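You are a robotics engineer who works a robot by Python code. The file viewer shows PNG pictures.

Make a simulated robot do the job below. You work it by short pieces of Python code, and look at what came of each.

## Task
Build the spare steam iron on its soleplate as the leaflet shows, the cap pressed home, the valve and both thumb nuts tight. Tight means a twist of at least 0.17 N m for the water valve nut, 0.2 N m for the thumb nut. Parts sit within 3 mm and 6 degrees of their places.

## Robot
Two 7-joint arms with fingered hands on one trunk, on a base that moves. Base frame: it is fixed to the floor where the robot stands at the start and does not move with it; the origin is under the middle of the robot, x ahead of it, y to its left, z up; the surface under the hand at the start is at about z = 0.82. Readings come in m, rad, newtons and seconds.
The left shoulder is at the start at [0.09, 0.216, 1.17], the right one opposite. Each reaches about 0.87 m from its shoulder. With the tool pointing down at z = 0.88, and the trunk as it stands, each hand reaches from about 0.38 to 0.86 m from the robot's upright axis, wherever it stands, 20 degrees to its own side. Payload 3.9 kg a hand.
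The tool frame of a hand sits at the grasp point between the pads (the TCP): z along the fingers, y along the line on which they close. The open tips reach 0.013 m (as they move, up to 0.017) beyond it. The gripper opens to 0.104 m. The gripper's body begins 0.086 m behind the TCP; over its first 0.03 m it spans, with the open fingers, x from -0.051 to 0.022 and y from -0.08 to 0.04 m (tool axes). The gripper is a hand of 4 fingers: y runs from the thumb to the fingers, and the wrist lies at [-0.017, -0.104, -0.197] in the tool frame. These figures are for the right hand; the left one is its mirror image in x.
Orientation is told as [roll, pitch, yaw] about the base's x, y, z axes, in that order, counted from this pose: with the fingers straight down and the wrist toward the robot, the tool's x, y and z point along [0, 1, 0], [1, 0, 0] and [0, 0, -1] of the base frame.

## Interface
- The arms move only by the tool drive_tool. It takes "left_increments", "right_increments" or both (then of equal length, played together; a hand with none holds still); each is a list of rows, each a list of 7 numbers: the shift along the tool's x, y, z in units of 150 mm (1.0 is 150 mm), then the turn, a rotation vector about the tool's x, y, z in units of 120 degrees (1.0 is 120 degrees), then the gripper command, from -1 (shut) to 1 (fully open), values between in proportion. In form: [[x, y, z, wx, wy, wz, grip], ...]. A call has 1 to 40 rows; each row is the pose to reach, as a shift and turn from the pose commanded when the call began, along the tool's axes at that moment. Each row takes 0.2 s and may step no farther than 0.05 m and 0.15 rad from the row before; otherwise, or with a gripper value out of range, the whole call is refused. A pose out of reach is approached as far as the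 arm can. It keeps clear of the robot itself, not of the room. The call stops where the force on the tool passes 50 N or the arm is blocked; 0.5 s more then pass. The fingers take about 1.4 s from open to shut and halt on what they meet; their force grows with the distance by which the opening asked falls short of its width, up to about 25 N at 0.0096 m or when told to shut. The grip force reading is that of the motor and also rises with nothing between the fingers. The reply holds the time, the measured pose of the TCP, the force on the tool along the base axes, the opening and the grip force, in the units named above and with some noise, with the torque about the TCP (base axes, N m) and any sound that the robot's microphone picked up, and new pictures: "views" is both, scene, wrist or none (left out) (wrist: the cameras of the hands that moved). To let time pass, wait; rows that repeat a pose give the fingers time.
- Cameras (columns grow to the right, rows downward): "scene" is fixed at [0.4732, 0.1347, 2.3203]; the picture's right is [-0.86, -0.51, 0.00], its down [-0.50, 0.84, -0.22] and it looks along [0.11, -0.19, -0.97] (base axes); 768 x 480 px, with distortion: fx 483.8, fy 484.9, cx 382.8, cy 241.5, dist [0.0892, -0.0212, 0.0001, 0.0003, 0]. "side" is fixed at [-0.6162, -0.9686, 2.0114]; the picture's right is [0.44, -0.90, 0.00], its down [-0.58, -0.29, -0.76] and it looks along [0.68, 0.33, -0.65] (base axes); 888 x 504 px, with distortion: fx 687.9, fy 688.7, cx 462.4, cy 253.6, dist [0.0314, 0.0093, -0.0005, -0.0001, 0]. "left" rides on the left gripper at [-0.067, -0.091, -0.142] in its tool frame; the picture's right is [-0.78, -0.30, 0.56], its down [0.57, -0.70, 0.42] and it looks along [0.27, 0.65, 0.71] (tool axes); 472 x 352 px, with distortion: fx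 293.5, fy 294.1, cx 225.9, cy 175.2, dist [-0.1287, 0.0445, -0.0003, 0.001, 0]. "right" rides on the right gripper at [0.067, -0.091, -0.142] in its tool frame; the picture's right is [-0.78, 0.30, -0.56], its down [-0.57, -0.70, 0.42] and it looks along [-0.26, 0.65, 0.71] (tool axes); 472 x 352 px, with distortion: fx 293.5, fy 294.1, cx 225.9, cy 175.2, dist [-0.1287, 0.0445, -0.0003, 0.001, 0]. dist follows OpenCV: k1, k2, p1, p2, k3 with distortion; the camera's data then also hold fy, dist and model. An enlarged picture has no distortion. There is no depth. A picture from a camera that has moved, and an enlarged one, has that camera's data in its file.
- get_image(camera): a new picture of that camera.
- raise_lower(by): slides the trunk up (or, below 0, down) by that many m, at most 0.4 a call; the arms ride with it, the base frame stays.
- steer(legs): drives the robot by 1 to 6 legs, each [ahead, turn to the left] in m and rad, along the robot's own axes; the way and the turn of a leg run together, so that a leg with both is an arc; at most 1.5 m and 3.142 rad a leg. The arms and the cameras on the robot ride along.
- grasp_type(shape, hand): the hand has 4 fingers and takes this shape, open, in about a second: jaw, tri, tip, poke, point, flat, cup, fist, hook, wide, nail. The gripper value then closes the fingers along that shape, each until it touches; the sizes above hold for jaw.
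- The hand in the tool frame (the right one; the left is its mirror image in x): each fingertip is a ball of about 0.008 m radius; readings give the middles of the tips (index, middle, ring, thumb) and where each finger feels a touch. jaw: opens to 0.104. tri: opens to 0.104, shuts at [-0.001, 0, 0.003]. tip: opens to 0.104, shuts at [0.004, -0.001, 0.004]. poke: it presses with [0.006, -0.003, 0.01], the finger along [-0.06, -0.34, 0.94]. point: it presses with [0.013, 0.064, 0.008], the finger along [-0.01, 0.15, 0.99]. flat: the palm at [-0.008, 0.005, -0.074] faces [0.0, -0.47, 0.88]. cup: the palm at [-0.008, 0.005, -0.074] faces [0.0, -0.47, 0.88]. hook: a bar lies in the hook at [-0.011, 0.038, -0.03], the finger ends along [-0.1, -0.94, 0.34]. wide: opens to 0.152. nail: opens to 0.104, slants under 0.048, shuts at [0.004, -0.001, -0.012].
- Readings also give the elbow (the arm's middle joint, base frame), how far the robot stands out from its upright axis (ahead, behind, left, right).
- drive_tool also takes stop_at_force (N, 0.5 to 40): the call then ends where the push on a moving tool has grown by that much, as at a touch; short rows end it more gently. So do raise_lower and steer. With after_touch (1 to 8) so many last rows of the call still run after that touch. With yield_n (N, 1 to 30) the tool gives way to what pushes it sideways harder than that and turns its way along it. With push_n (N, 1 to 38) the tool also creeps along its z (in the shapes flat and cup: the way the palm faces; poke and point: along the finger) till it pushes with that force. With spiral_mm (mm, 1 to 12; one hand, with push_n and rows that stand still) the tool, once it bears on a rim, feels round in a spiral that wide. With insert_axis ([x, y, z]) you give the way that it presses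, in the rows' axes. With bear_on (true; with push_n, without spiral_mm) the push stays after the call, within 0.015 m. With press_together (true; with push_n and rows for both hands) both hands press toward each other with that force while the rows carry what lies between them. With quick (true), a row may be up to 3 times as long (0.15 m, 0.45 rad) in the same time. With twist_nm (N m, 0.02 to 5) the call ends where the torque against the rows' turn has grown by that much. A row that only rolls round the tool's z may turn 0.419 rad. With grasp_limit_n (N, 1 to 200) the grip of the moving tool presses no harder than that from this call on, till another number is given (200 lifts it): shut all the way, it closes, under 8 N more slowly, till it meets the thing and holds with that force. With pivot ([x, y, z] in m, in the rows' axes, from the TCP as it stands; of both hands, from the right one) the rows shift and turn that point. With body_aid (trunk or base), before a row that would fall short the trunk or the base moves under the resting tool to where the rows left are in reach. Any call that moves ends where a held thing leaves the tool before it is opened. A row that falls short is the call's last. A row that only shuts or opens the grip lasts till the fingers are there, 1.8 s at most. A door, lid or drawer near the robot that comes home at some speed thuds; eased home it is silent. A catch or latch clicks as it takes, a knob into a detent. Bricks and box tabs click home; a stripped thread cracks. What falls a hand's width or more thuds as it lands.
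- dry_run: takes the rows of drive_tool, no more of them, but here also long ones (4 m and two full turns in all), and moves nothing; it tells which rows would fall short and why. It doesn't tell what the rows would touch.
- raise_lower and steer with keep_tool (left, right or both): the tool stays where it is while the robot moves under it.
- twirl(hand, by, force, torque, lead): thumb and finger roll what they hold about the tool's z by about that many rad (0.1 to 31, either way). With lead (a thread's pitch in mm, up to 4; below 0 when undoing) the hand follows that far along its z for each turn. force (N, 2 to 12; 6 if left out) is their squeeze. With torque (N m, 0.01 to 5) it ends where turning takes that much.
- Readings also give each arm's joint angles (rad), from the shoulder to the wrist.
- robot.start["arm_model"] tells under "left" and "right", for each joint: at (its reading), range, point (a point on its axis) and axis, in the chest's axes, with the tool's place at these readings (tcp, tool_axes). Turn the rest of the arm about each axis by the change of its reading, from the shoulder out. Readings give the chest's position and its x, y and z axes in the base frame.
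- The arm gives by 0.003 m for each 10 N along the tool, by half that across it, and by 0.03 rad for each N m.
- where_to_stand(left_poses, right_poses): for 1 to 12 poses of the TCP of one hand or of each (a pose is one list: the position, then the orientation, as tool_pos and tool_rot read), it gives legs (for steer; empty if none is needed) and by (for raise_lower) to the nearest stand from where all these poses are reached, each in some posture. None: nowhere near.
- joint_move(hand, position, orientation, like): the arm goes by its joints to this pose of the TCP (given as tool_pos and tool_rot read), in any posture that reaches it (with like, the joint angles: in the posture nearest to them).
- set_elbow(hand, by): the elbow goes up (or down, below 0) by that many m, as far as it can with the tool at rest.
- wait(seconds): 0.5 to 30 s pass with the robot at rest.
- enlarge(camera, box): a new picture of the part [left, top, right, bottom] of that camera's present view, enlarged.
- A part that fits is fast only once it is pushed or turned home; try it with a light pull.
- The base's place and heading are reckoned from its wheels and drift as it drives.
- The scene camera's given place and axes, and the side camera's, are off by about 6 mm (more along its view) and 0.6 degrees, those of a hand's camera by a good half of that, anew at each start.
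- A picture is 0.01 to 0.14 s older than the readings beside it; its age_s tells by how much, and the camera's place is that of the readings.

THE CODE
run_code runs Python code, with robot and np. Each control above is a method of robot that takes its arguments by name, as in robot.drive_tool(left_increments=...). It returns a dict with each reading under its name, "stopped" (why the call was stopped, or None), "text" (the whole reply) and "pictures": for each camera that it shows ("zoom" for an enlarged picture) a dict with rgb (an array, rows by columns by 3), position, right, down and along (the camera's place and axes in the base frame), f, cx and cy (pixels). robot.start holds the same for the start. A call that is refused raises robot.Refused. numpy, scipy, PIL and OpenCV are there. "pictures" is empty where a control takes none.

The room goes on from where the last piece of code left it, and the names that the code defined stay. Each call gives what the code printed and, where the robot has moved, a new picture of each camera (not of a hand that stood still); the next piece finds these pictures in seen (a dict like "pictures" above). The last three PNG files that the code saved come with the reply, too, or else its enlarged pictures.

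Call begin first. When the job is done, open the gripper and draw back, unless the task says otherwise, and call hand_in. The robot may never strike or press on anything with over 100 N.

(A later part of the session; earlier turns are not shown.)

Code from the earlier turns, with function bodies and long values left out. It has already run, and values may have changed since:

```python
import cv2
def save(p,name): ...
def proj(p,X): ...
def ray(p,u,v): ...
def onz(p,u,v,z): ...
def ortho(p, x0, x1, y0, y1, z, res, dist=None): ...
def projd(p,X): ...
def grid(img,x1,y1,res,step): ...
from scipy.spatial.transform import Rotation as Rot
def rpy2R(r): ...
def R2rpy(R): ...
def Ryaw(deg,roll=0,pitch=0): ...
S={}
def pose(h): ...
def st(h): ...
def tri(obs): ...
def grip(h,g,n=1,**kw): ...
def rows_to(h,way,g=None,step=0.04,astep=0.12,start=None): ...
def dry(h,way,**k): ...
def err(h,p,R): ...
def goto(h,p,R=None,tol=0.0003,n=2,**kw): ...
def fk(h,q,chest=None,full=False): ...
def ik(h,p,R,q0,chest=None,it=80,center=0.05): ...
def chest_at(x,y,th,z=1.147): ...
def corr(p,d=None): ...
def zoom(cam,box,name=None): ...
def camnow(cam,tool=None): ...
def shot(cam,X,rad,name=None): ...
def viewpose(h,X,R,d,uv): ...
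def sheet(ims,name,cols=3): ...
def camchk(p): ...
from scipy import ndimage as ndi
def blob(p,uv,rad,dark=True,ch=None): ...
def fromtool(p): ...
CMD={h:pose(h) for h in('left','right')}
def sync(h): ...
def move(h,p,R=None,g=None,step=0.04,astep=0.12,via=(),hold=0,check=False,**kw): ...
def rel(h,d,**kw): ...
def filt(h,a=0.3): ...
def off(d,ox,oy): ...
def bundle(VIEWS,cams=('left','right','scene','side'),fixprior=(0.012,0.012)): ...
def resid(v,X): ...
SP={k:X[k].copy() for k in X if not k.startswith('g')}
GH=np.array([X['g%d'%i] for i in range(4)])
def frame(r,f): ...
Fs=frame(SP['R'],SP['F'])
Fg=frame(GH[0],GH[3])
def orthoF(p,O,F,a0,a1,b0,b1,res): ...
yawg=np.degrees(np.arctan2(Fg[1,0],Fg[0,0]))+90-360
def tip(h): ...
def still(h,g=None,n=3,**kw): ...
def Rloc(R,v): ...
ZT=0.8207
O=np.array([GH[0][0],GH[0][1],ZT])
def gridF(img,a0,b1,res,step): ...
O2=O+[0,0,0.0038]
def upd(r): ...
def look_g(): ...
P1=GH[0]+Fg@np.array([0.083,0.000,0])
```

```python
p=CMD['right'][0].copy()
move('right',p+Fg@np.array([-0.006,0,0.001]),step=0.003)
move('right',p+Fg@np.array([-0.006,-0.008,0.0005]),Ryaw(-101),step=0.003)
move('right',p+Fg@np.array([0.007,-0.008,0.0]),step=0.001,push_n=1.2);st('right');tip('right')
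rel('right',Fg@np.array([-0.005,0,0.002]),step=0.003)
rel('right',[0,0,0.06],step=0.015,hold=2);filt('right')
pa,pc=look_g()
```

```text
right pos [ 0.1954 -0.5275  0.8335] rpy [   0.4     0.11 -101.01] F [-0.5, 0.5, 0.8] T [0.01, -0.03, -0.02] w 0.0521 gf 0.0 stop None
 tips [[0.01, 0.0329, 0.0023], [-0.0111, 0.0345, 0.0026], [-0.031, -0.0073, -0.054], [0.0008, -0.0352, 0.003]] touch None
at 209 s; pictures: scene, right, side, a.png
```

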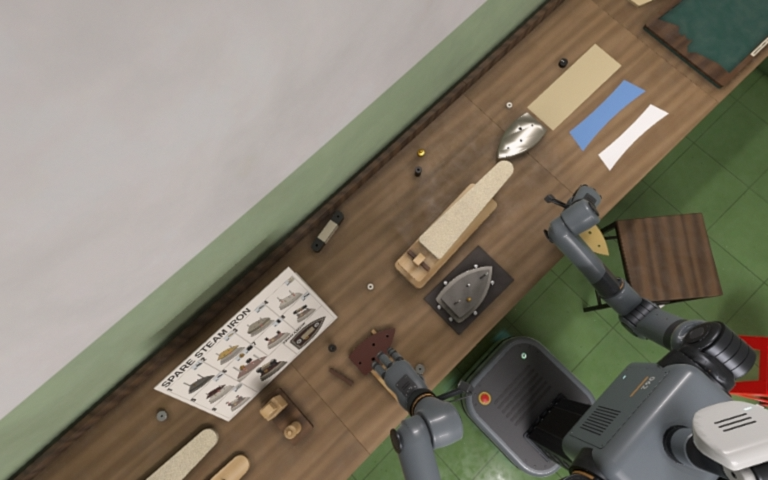

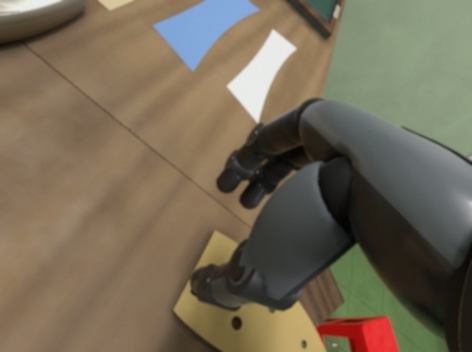

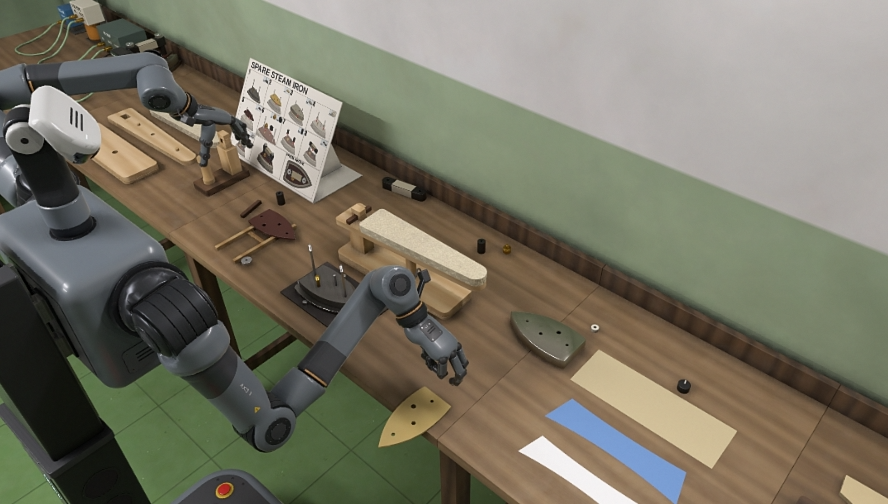

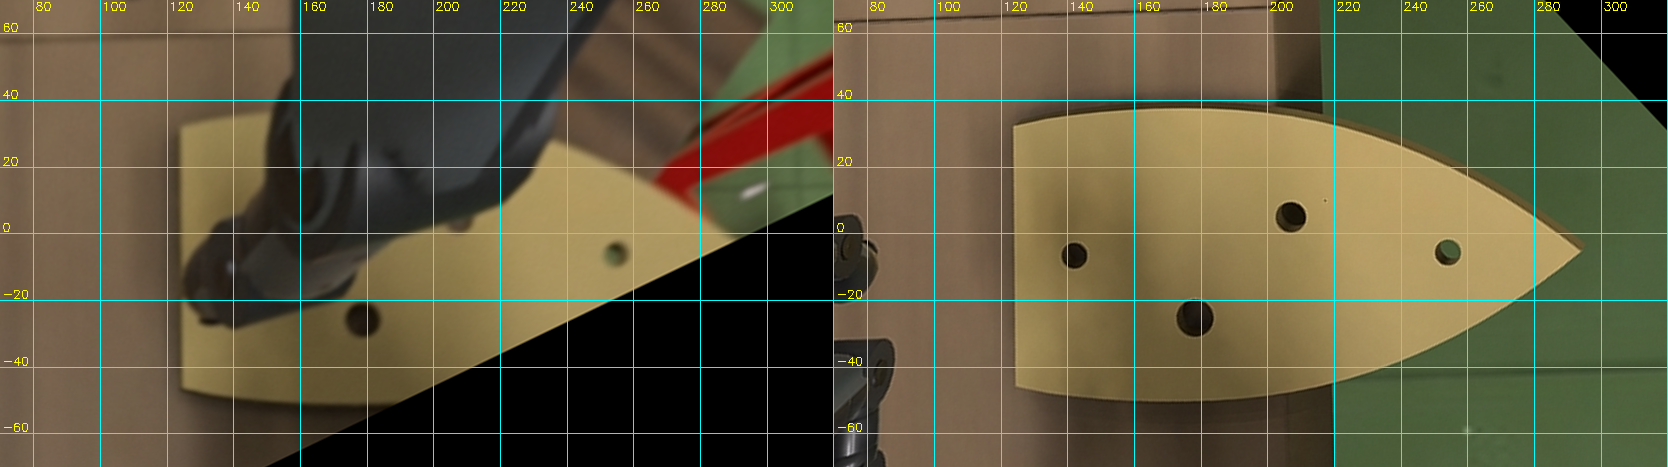

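```python
GR0=O2+Fg@np.array([0.142,-0.0067,0]);GF0=O2+Fg@np.array([0.2542,-0.0057,0]);Fg2=frame(GR0,GF0)
yg2=np.degrees(np.arctan2(Fg2[1,0],Fg2[0,0]))+90-360
Rg=Rloc(Ryaw(yg2),[0,np.radians(-12),0]);print('tool z',Rg[:,2],'along nose',Rg[:,2]@Fg2[:,0])
Pg=GR0+Fg2[:,0]*0.081;Pg[2]=0.822;print(Pg)
qout=[0.78,1.56,-1.03,2.24,1.05,-1.81,2.48]
for P in [Pg,Pg+[0,0,0.06],Pg+[0.08,0,0.15]]:
    for q0 in (qout,S['right_joint angles']):
        q,e,m=ik('right',P,Rg,q0);print(P,round(e,4),round(m,2),q.round(2),fk('right',q,full=True)[2][3])
ys=np.degrees(np.arctan2(Fs[1,0],Fs[0,0]))+90;Rs=Rloc(Ryaw(ys),[0,np.radians(-12),0])
for z in (0.87,0.99):
    P=SP['R']+Fs[:,0]*0.081;P[2]=z
    for q0 in (qout,S['right_joint angles']):
        q,e,m=ik('right',P,Rs,q0);print(P,round(e,4),round(m,2),q.round(2),fk('right',q,full=True)[2][3])
print(S['right_joint angles'])
```

```text
tool z [-0.1988  0.0607 -0.9781] along nose 0.20791169081775934
[ 0.0872 -0.494   0.822 ]
[ 0.0872 -0.494   0.822 ] 0.0 0.25 [ 0.22  1.43 -0.92  2.2   0.78 -1.75  2.48] [-0.153  -0.5182  1.1703]
[ 0.0872 -0.494   0.822 ] 0.0 0.22 [-0.11 -0.11  0.16  1.91 -0.78 -1.78  1.16] [-0.131  -0.207   0.9373]
[ 0.0872 -0.494   0.882 ] 0.0 0.17 [ 0.36  1.62 -0.94  2.34  0.97 -1.75  2.5 ] [-0.1519 -0.5241  1.2291]
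[ 0.0872 -0.494   0.882 ] 0.0 0.15 [-0.01 -0.18  0.24  2.01 -0.9  -1.86  0.97] [-0.0975 -0.1956  0.9408]
[ 0.1672 -0.494   0.972 ] 0.0 0.14 [ 1.03  1.59 -1.29  2.24  1.26 -1.86  2.44] [-0.0938 -0.5225  1.2703]
[ 0.1672 -0.494   0.972 ] 0.0 0.09 [ 0.44 -0.27  0.43  1.85 -1.16 -1.92  0.79] [ 0.0206 -0.1961  0.9803]
[ 0.333  -0.1722  0.87  ] 0.0 0.36 [ 0.65  0.58 -1.17  1.96  0.14 -1.65  1.27] [ 0.0246 -0.3936  1.0361]
[ 0.333  -0.1722  0.87  ] 0.0 0.38 [ 0.29  0.22 -0.83  1.87 -0.27 -1.63  0.82] [-0.0403 -0.2939  0.957 ]
[ 0.333  -0.1722  0.99  ] 0.0 0.3 [ 1.31  0.87 -1.45  2.22  0.73 -1.63  1.61] [ 0.092  -0.4378  1.2197]
[ 0.333  -0.1722  0.99  ] 0.0 0.08 [ 0.44  0.1  -0.71  2.01 -0.25 -1.92  0.65] [ 0.009  -0.2684  0.9732]
[0.106, 0.213, 0.038, 1.869, -0.456, -1.881, 1.319]
at 209 s; pictures: none, as the robot has not moved
```

```python
def jmove(h,p,R,like=None):
    kw={} if like is None else dict(like=[float(x) for x in like])
    r=upd(robot.joint_move(hand=h,position=[float(x) for x in p],orientation=[float(x) for x in R2rpy(R)],**kw))
    if r['stopped']:print('STOPPED',r['stopped']);sync(h)
    else: CMD[h]=(np.array(p,float),R)
    return r
move('right',[0.19,-0.53,1.0],Ryaw(-80),g=1,check=True)
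q,e,m=ik('right',np.array([0.19,-0.53,1.0]),Ryaw(-90),qout);print(q,e,m)
jmove('right',[0.19,-0.53,1.0],Ryaw(-90),q);st('right');print(S['right_joint angles'],S['right_elbow'])
move('right',Pg+[0,0,0.03],Rg,via=[(Pg+[0.02,0,0.08],Rg)],hold=2,check=True);filt('right');st('right');print(S['right_joint angles'],S['right_elbow'])
pa,pc=look_g()
```

```text
[ 0.4458  1.7555 -0.7029  2.319   0.9845 -1.5958  2.1786] 4.256911806869652e-16 0.1942646863899089
right pos [ 0.1895 -0.5302  1.0002] rpy [ -0.17  -0.23 -89.95] F [-0.6, -0.4, 0.6] T [-0.02, -0.02, -0.02] w 0.1024 gf 0.0 stop None
[0.412, 1.737, -0.667, 2.316, 0.972, -1.614, 2.176] [-0.1565, -0.5209, 1.2741]
right pos [ 0.0866 -0.4938  0.8511] rpy [ -11.86   -0.29 -106.74] F [0.7, -0.3, 0.8] T [0.0, -0.02, 0.01] w 0.1024 gf 0.0 stop None
[0.264, 1.506, -0.913, 2.271, 0.852, -1.766, 2.494] [-0.1534, -0.5235, 1.1973]
at 216 s; pictures: scene, right, side, a.png
```

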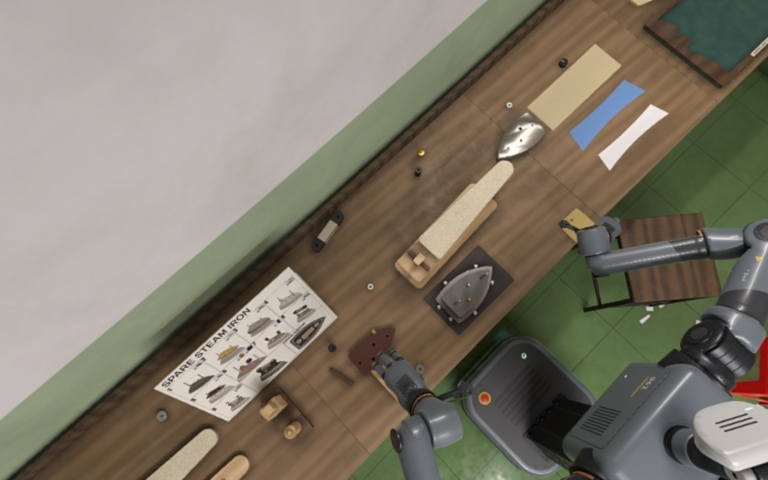

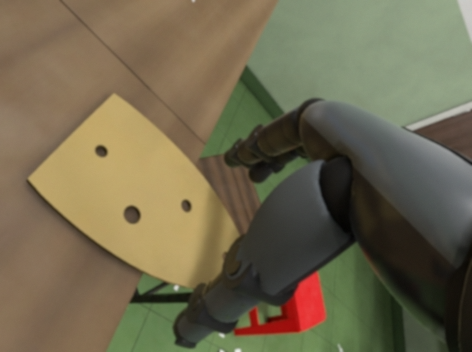

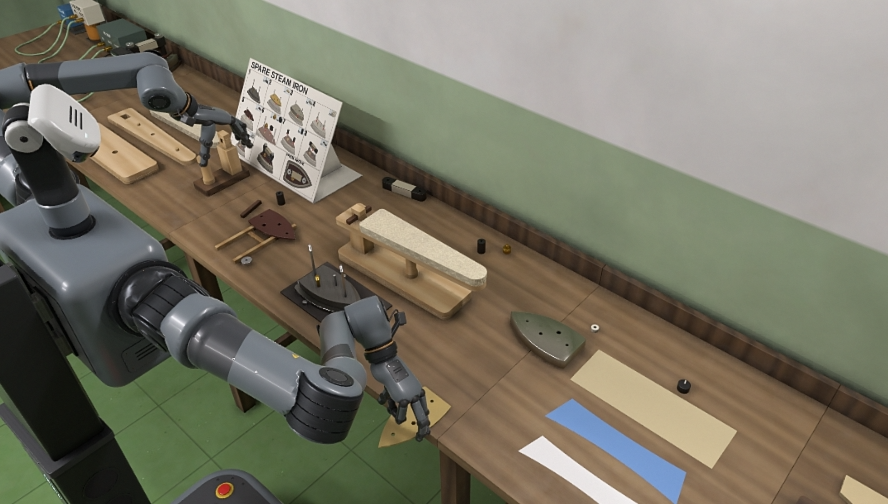

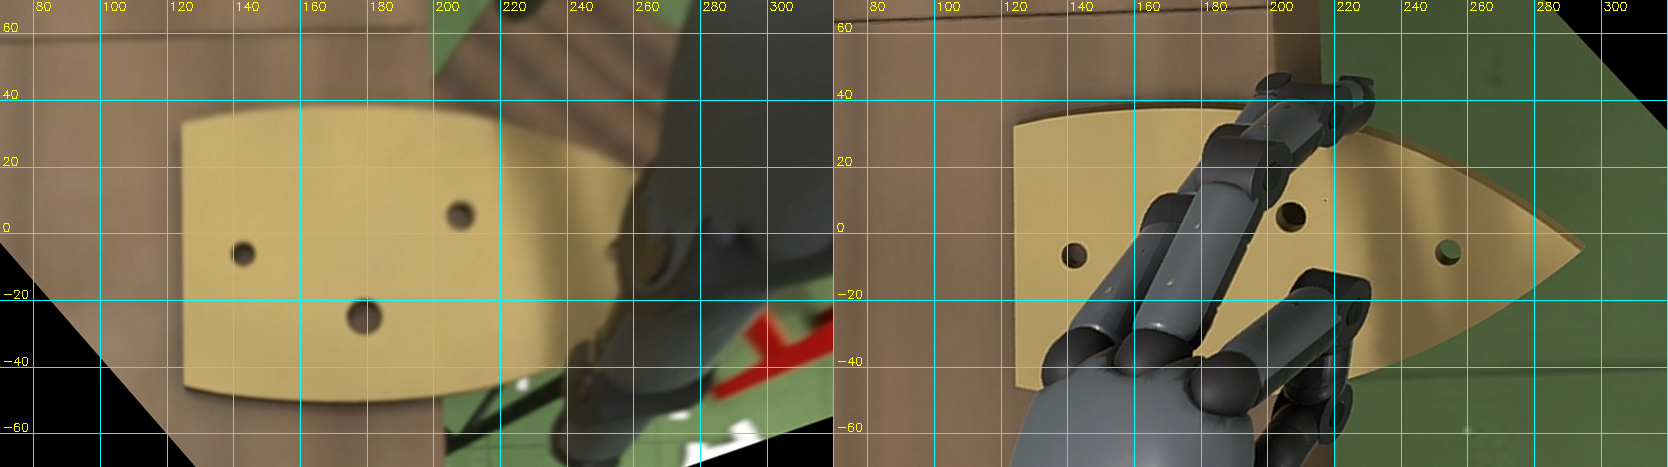

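```python
move('right',Pg,Rg,step=0.003,stop_at_force=2.5);st('right');tip('right')
if not S['stopped']:
    still('right',g=0.7,n=3)
    r=still('right',g=-1,n=8,grasp_limit_n=7);st('right');tip('right')
sheet([shot('right',Pg+Fg2[:,0]*-0.02,0.08),shot('side',Pg,0.08)],'a.png',2)
```

```text
right pos [ 0.0872 -0.4953  0.8222] rpy [ -12.03   -0.17 -107.14] F [-1.3, 0.2, -0.5] T [0.02, 0.01, -0.04] w 0.1024 gf 0.0 stop None
 tips [[0.0123, 0.0568, 0.0034], [-0.0104, 0.0586, 0.004], [-0.031, -0.0073, -0.054], [-0.0006, -0.0597, 0.0015]] touch None
right pos [ 0.0872 -0.4954  0.8224] rpy [ -11.92   -0.17 -107.14] F [-1.0, -0.2, 1.2] T [-0.01, 0.04, 0.0] w 0.0779 gf 7.0 stop None
 tips [[0.0114, 0.0505, 0.0056], [-0.0116, 0.0326, 0.0042], [-0.0308, -0.0071, -0.0603], [-0.0001, -0.0468, 0.0041]] touch [None, [-0.0089, 0.0272, 0.0039], None, [0.0019, -0.0395, -0.0014]]
at 222 s; pictures: scene, right, side, a.png
```

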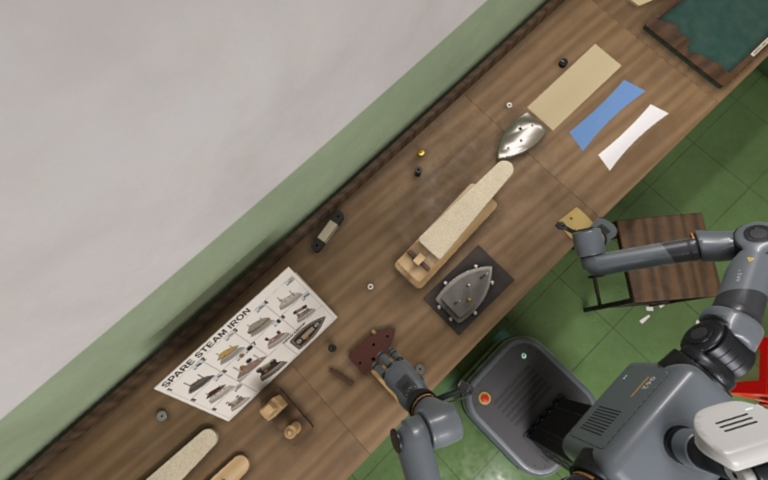

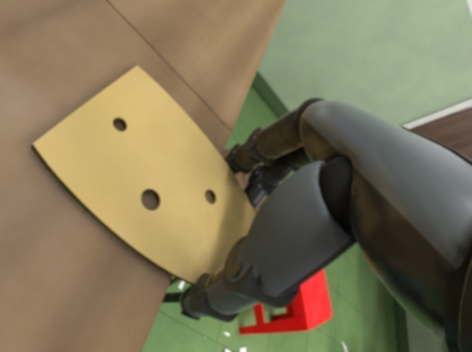

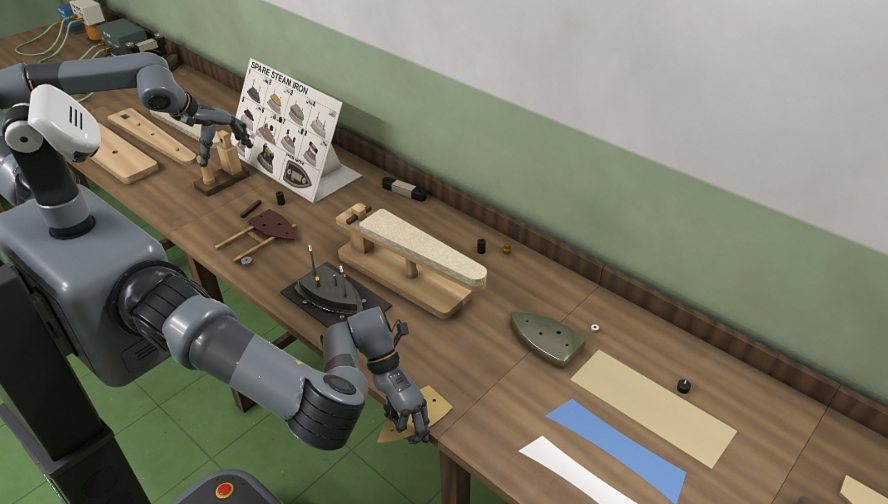

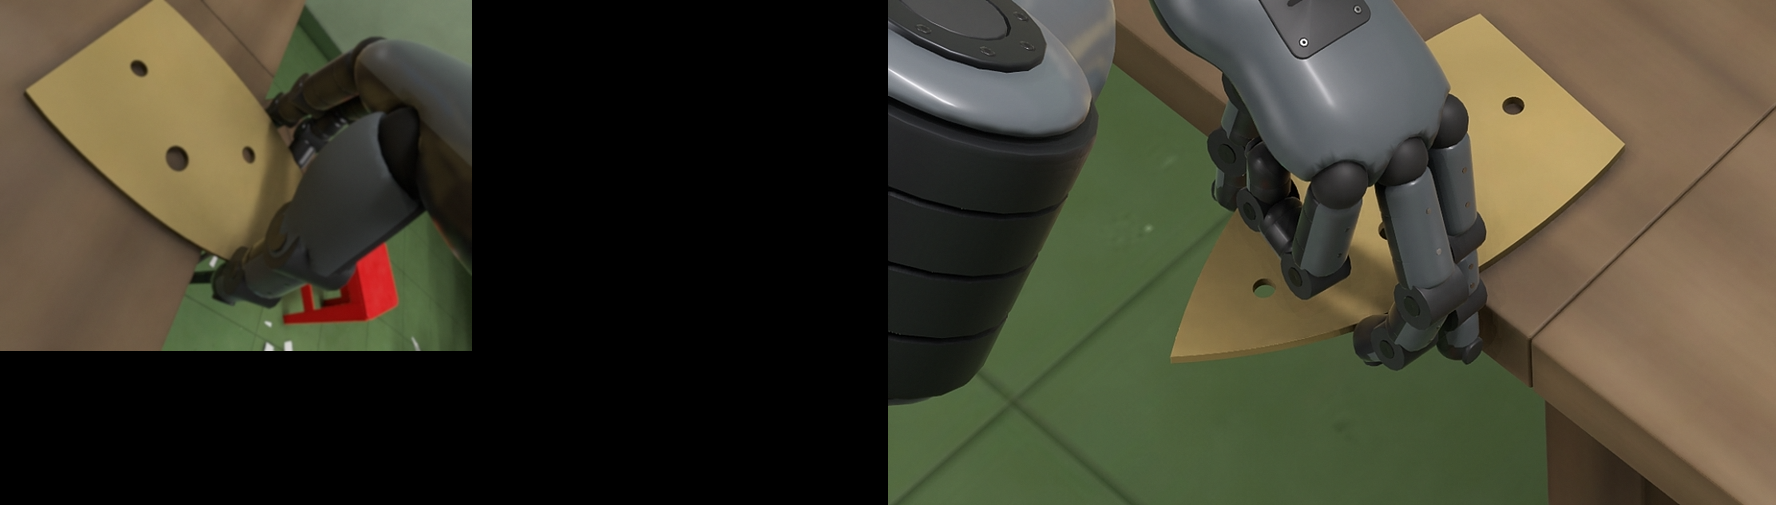

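```python
r=still('right',g=-1,n=6,grasp_limit_n=11);st('right');tip('right')
upd(robot.wait(seconds=1.5));st('right');tip('right')
sheet([shot('right',Pg+Fg2[:,0]*-0.02,0.06),shot('side',Pg,0.05)],'a.png',2)
```

```text
right pos [ 0.0872 -0.4954  0.8224] rpy [ -11.92   -0.29 -107.14] F [0.5, -0.8, -0.1] T [0.0, 0.03, -0.04] w 0.0747 gf 11.3 stop None
 tips [[0.0108, 0.045, 0.0057], [-0.0116, 0.0326, 0.0042], [-0.03, -0.0046, -0.0642], [0.0, -0.045, 0.0032]] touch [None, [-0.0082, 0.0288, 0.0042], None, [0.0013, -0.039, 0.0001]]
right pos [ 0.0872 -0.4954  0.8224] rpy [ -11.92   -0.29 -107.14] F [0.3, 0.7, 0.4] T [0.01, -0.03, -0.05] w 0.0739 gf 11.1 stop None
 tips [[0.0111, 0.0447, 0.006], [-0.0116, 0.0326, 0.0042], [-0.03, -0.0046, -0.0642], [0.0, -0.045, 0.0032]] touch [None, [-0.0087, 0.0291, 0.0035], None, [0.001, -0.0385, -0.0003]]
at 224 s; pictures: scene, right, side, a.png
```

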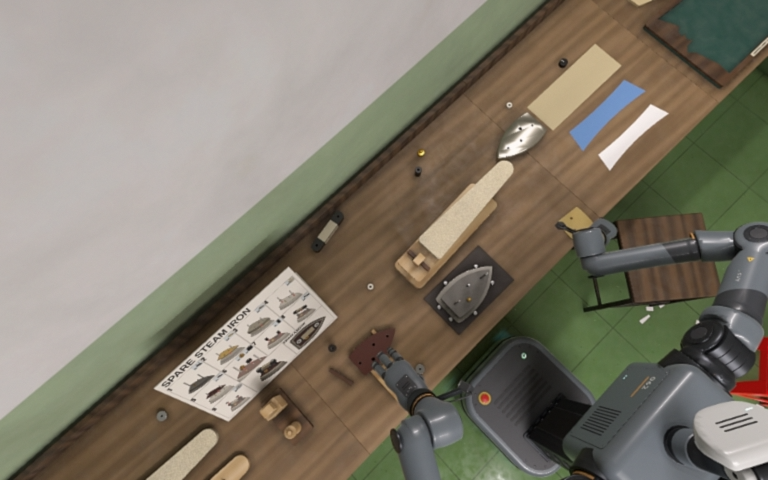

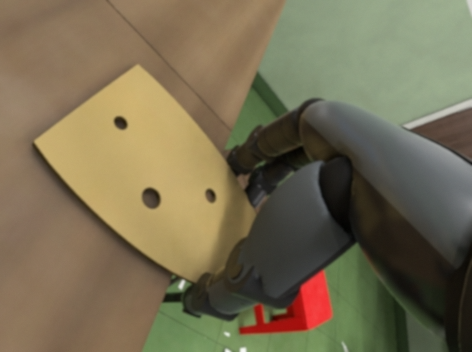

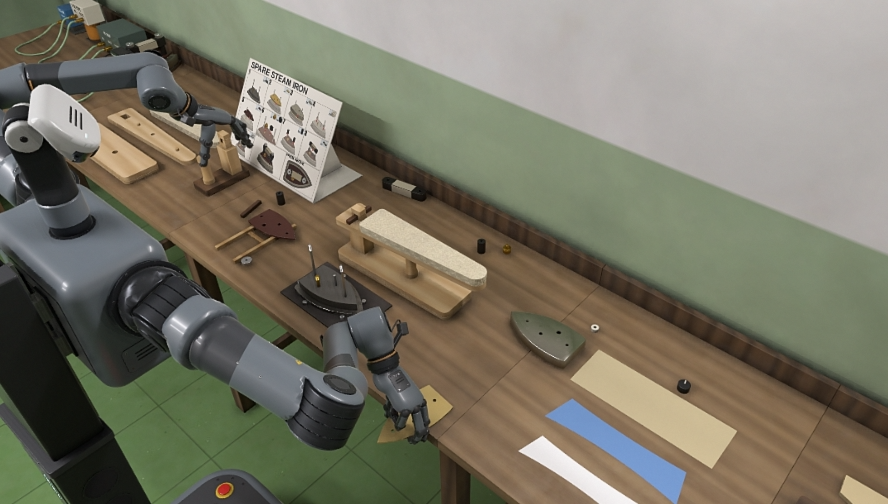

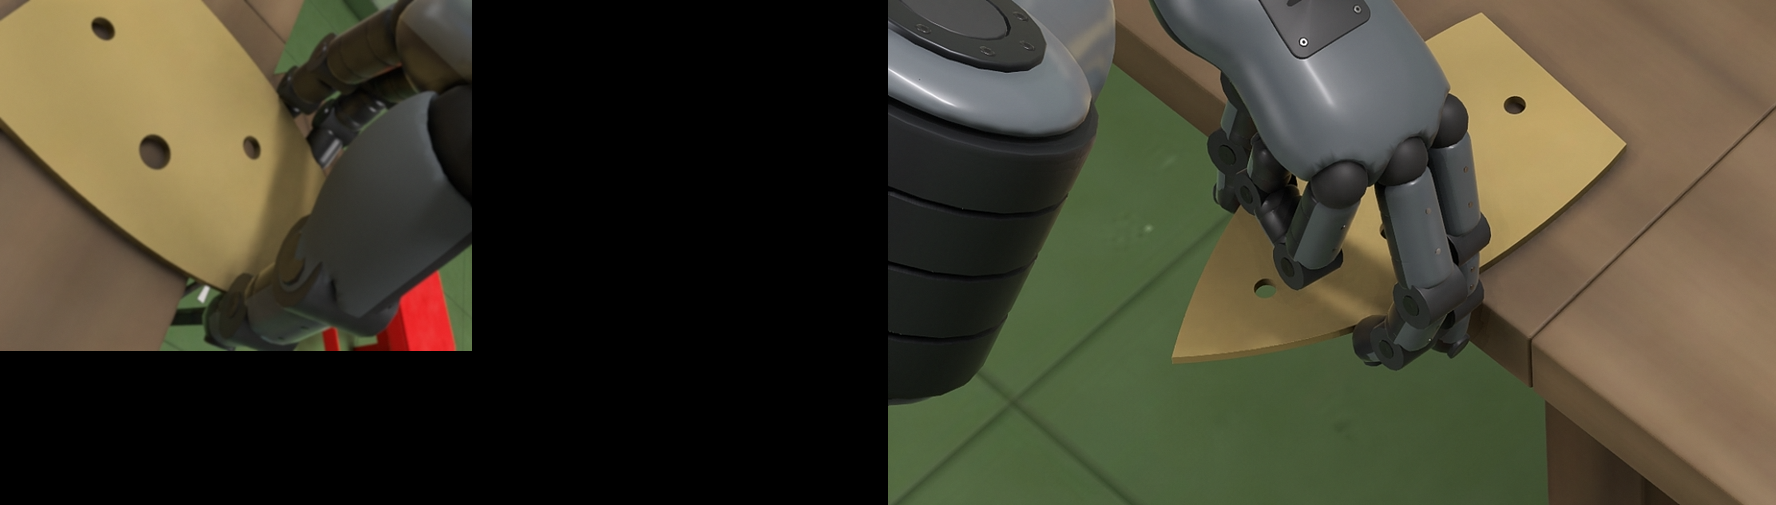

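```python
r=still('right',g=-1,n=4,grasp_limit_n=13);st('right');tip('right')
HP=np.array([[0,0,0],[0.036,-0.019,0],[0.065,0.011,0],[0.112,0,0]])
p1=shot('right',Pg+Fg2[:,0]*-0.04,0.07)
rel('right',[0,0,0.004],step=0.001,hold=3);st('right');tip('right')
p2=shot('right',Pg+Fg2[:,0]*-0.04+[0,0,0.004],0.07)
sheet([p1,p2,shot('side',Pg,0.05)],'a.png',2)
```

```text
right pos [ 0.0872 -0.4954  0.8224] rpy [ -11.92   -0.29 -107.14] F [-0.2, 0.5, 0.5] T [-0.03, 0.0, 0.02] w 0.0716 gf 13.6 stop None
 tips [[0.0111, 0.0447, 0.006], [-0.0116, 0.0326, 0.0042], [-0.03, -0.0046, -0.0642], [0.0, -0.045, 0.0032]] touch [[0.0135, 0.037, -0.0016], [-0.0081, 0.0292, 0.0037], None, [0.0012, -0.0396, 0.0001]]
right pos [ 0.0881 -0.4939  0.8261] rpy [ -12.03   -0.17 -107.14] F [1.3, 0.3, -0.5] T [0.01, -0.01, 0.02] w 0.0716 gf 13.0 stop None
 tips [[0.0111, 0.0447, 0.006], [-0.0116, 0.0326, 0.0042], [-0.03, -0.0046, -0.0642], [0.0003, -0.0437, 0.0032]] touch [[0.0127, 0.0371, -0.0011], [-0.0092, 0.0288, 0.0042], None, [0.0012, -0.0386, -0.0001]]
at 227 s; pictures: scene, right, side, a.png
```

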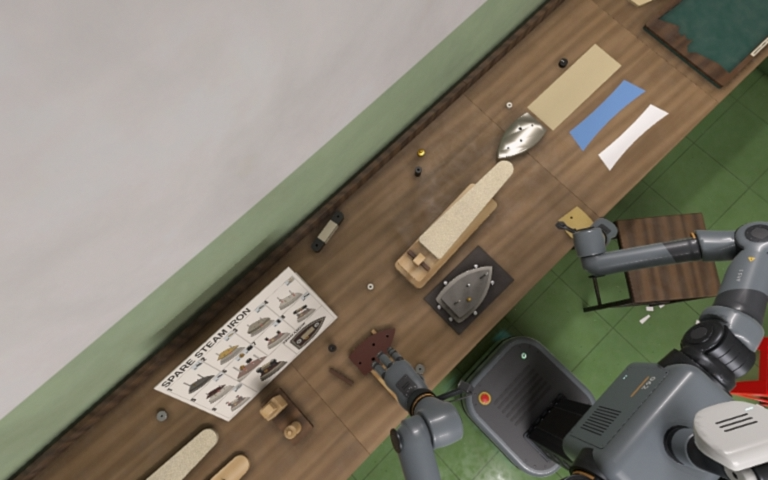

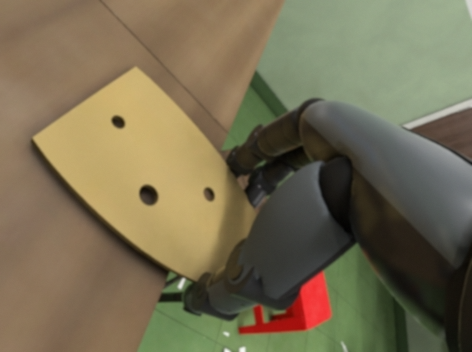

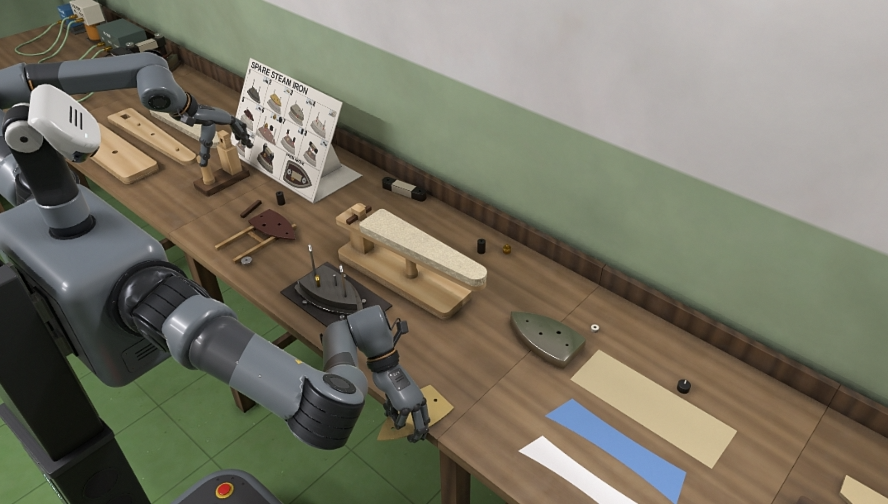

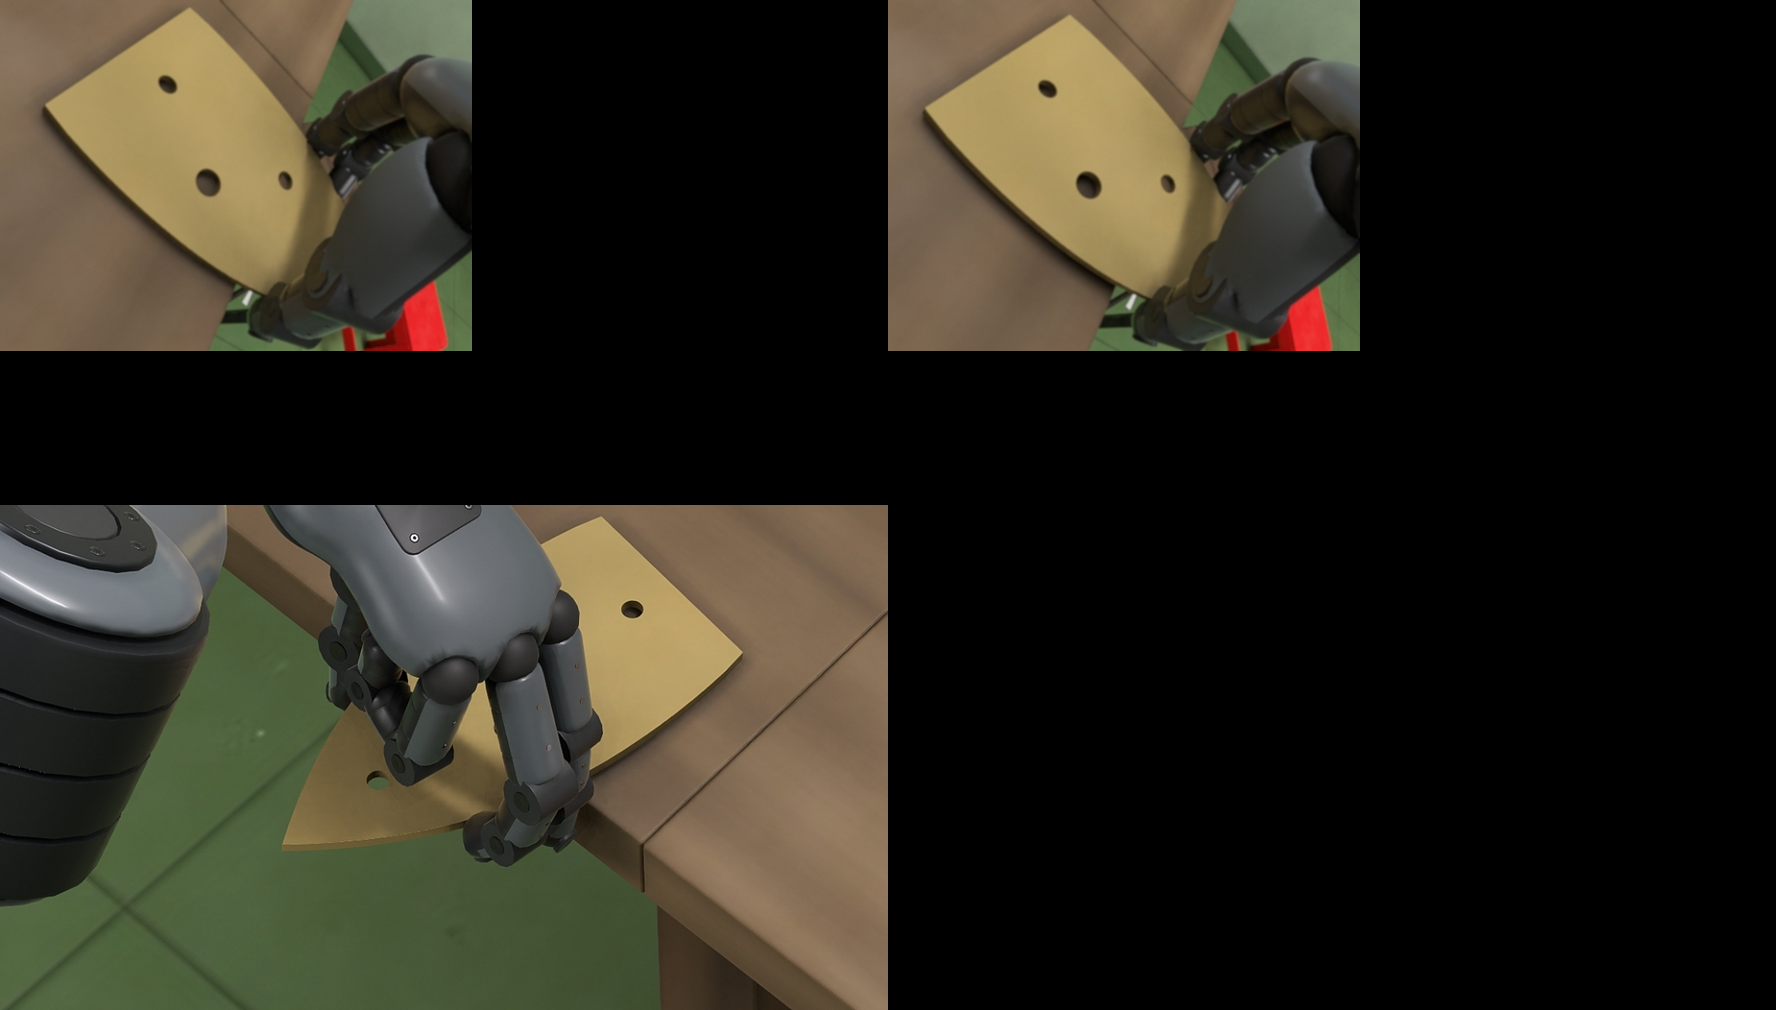

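```python
rel('right',[0,0,0.024],step=0.004)
rel('right',-Fg2[:,0]*0.13+[0,0,0.01],step=0.01,hold=3);filt('right');st('right');tip('right')
Pc=CMD['right'][0]-Fg2[:,0]*0.04
p1=shot('right',Pc,0.065);p2=shot('side',Pc,0.07);p3=shot('scene',Pc,0.07)
save(cv2.resize(p1['rgb'],None,fx=2,fy=2,interpolation=cv2.INTER_CUBIC),'a.png');save(p2,'b.png');save(p3,'c.png')
```

```text
STOPPED stopped in row 5 (right hand): the held thing left the tool; the commanded pose is now the measured one
right pos [ 0.2117 -0.5323  0.848 ] rpy [ -12.03   -0.29 -107.14] F [0.0, -0.4, 1.0] T [-0.01, 0.0, 0.01] w 0.0003 gf 13.2 stop None
 tips [[0.0072, 0.0089, 0.0044], [-0.0107, 0.0027, 0.0028], [-0.0303, -0.0049, -0.0647], [-0.0003, -0.0023, 0.002]] touch None
at 235 s; pictures: scene, right, side, a.png, b.png, c.png
```

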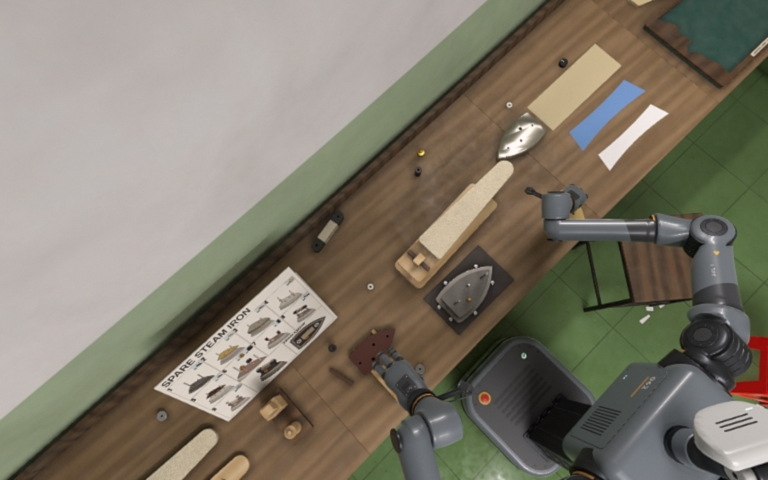

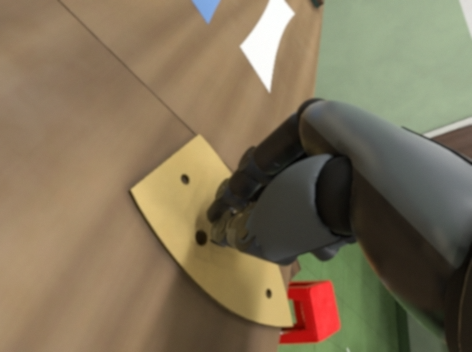

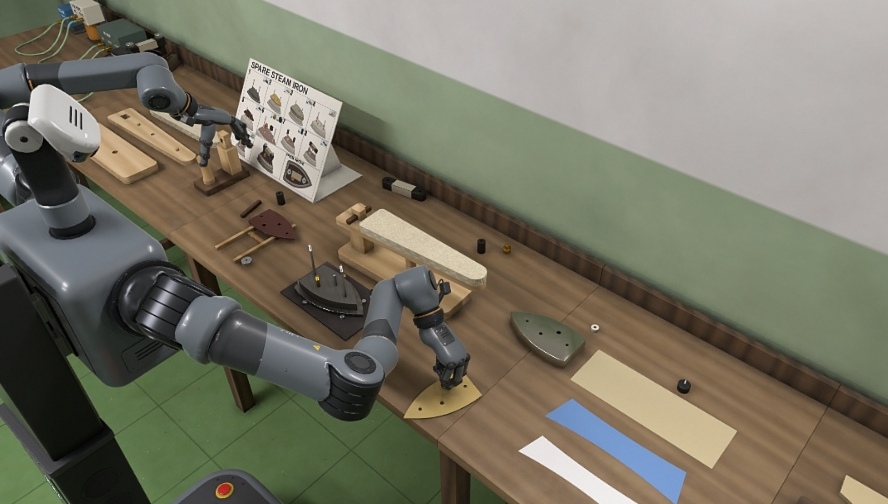

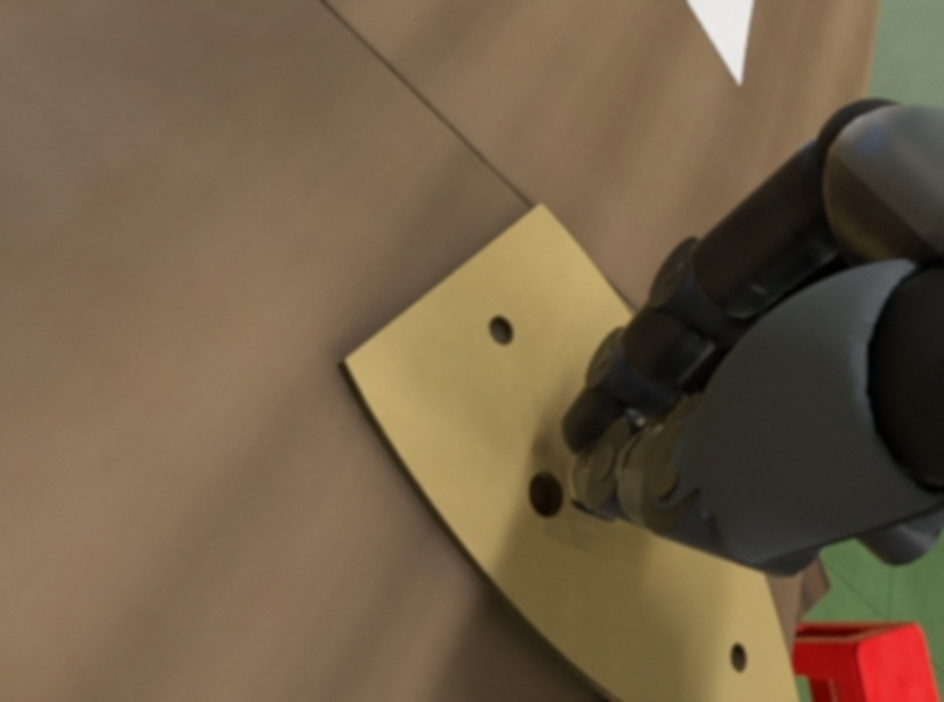

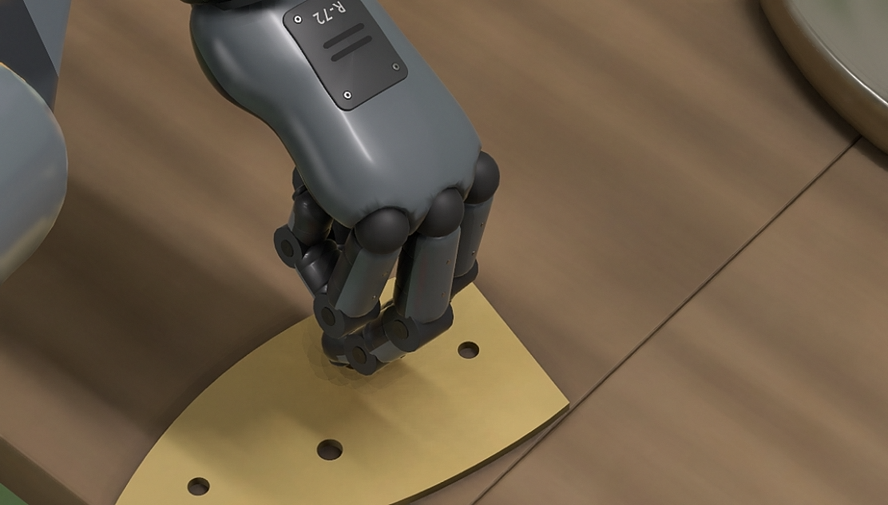

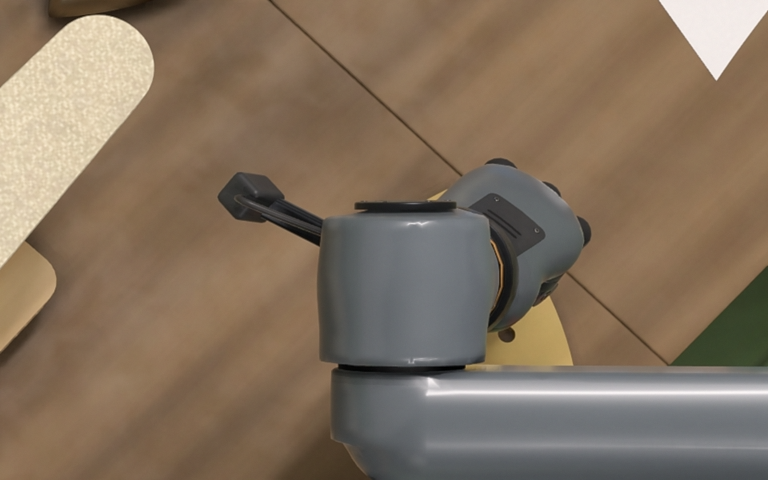

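```python
_move=move
class Lost(Exception): pass
def move(h,*a,**k):
    r=_move(h,*a,**k)
    if r['stopped'] and 'stop_at_force' not in k and 'twist_nm' not in k and 'spiral_mm' not in k: raise Lost(r['stopped'])
    return r
rel('right',[0,0,0.05],step=0.02)
move('right',[0.20,-0.62,0.98],Ryaw(-10),g=1,grasp_limit_n=200,hold=2,check=True);filt('right')
def rigid2d(M,W):
    mc=M.mean(0);wc=W.mean(0);Hh=(M-mc)[:,:2].T@(W-wc)[:,:2];th=np.arctan2(Hh[0,1]-Hh[1,0],Hh[0,0]+Hh[1,1])
    F=Rot.from_euler('z',th).as_matrix();O=wc-F@mc;return O,F,np.linalg.norm(M@F.T+O-W,axis=1)
import itertools
def find_gasket(p,c,z=0.8245,rad=0.14):
    res=0.0003;O=np.array([c[0],c[1],z]);o=orthoF(p,O,np.eye(3),-rad,rad,-rad,rad,res).astype(float)
    m=((o[...,1]-o[...,2])/(o[...,1]+20)>0.3)&(o[...,1]>0.78*o[...,0])&(o[...,0]>o[...,1])
    m=ndi.binary_opening(m,iterations=2);lab,n=ndi.label(m);m=lab==1+np.argmax(ndi.sum(m,lab,range(1,n+1)))
    hl=ndi.binary_fill_holes(m)&~m;lab,n=ndi.label(hl);P=[]
    for k in range(1,n+1):
        ar=(lab==k).sum()*res*res*1e6
        if 25<ar<160: v,u=ndi.center_of_mass(lab==k);P.append(O+[-rad+u*res,rad-v*res,0])
    P=np.array(P);best=None
    for k in (min(4,len(P)),):
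        if k<2: return None
        for idx in itertools.combinations(range(4),k):
            for pm in itertools.permutations(range(len(P)),k):
                Oo,F,e=rigid2d(HP[list(idx)],P[list(pm)])
                if best is None or e.max()<best[2].max():best=(Oo,F,e)
    return best
def head(F): return np.degrees(np.arctan2(F[1,0],F[0,0]))
for cam in ('right','side','scene'):
    p=shot(cam,[0.2,-0.55,ZT],0.12,cam+'.png');b=find_gasket(p,[0.2,-0.55])
    if b: print(cam,b[0],head(b[1]),b[2]*1000)
ET=O+Fg@np.array([0.2017,0,0]);FT=Rot.from_euler('z',np.radians(164.4)).as_matrix();print(ET)
for P,yaw in [([0.21,-0.54,0.832],55),([0.21,-0.54,0.832],-105),([0.09,-0.49,0.822],74),([0.09,-0.49,0.9],74)]:
    q,e,m=ik('right',np.array(P),Ryaw(yaw),S['right_joint angles']);print(P,yaw,round(e,4),round(m,2),q.round(2),fk('right',q,full=True)[2][3])
```

```text
right [ 0.2298 -0.5646  0.8245] 147.87904306561512 [0.4031 0.2854 0.2412]
side [ 0.2308 -0.5644  0.8245] 148.00633893293923 [0.0387 0.0523 0.0197 0.0167]
scene [ 0.2311 -0.5646  0.8245] 148.14691831534603 [0.1605 0.238  0.2217 0.049 ]
[ 0.1057 -0.5061  0.8207]
[0.21, -0.54, 0.832] 55 0.0 0.74 [ 0.1   1.11 -0.17  1.53  1.74 -1.26 -1.28] [-0.1509 -0.4942  1.1029]
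[0.21, -0.54, 0.832] -105 0.0 0.24 [ 0.22  1.05 -0.64  1.85  0.45 -1.76  2.2 ] [-0.1215 -0.4838  1.0824]
[0.09, -0.49, 0.822] 74 0.0 0.67 [-0.31  1.36 -0.08  1.84  1.96 -1.19 -1.59] [-0.2281 -0.5013  1.1674]
[0.09, -0.49, 0.9] 74 0.0 0.32 [ 0.43  1.93 -0.96  1.95  2.54 -0.98 -1.8 ] [-0.1791 -0.5077  1.3191]
at 242 s; pictures: scene, right, side, right.png, side.png, scene.png
```

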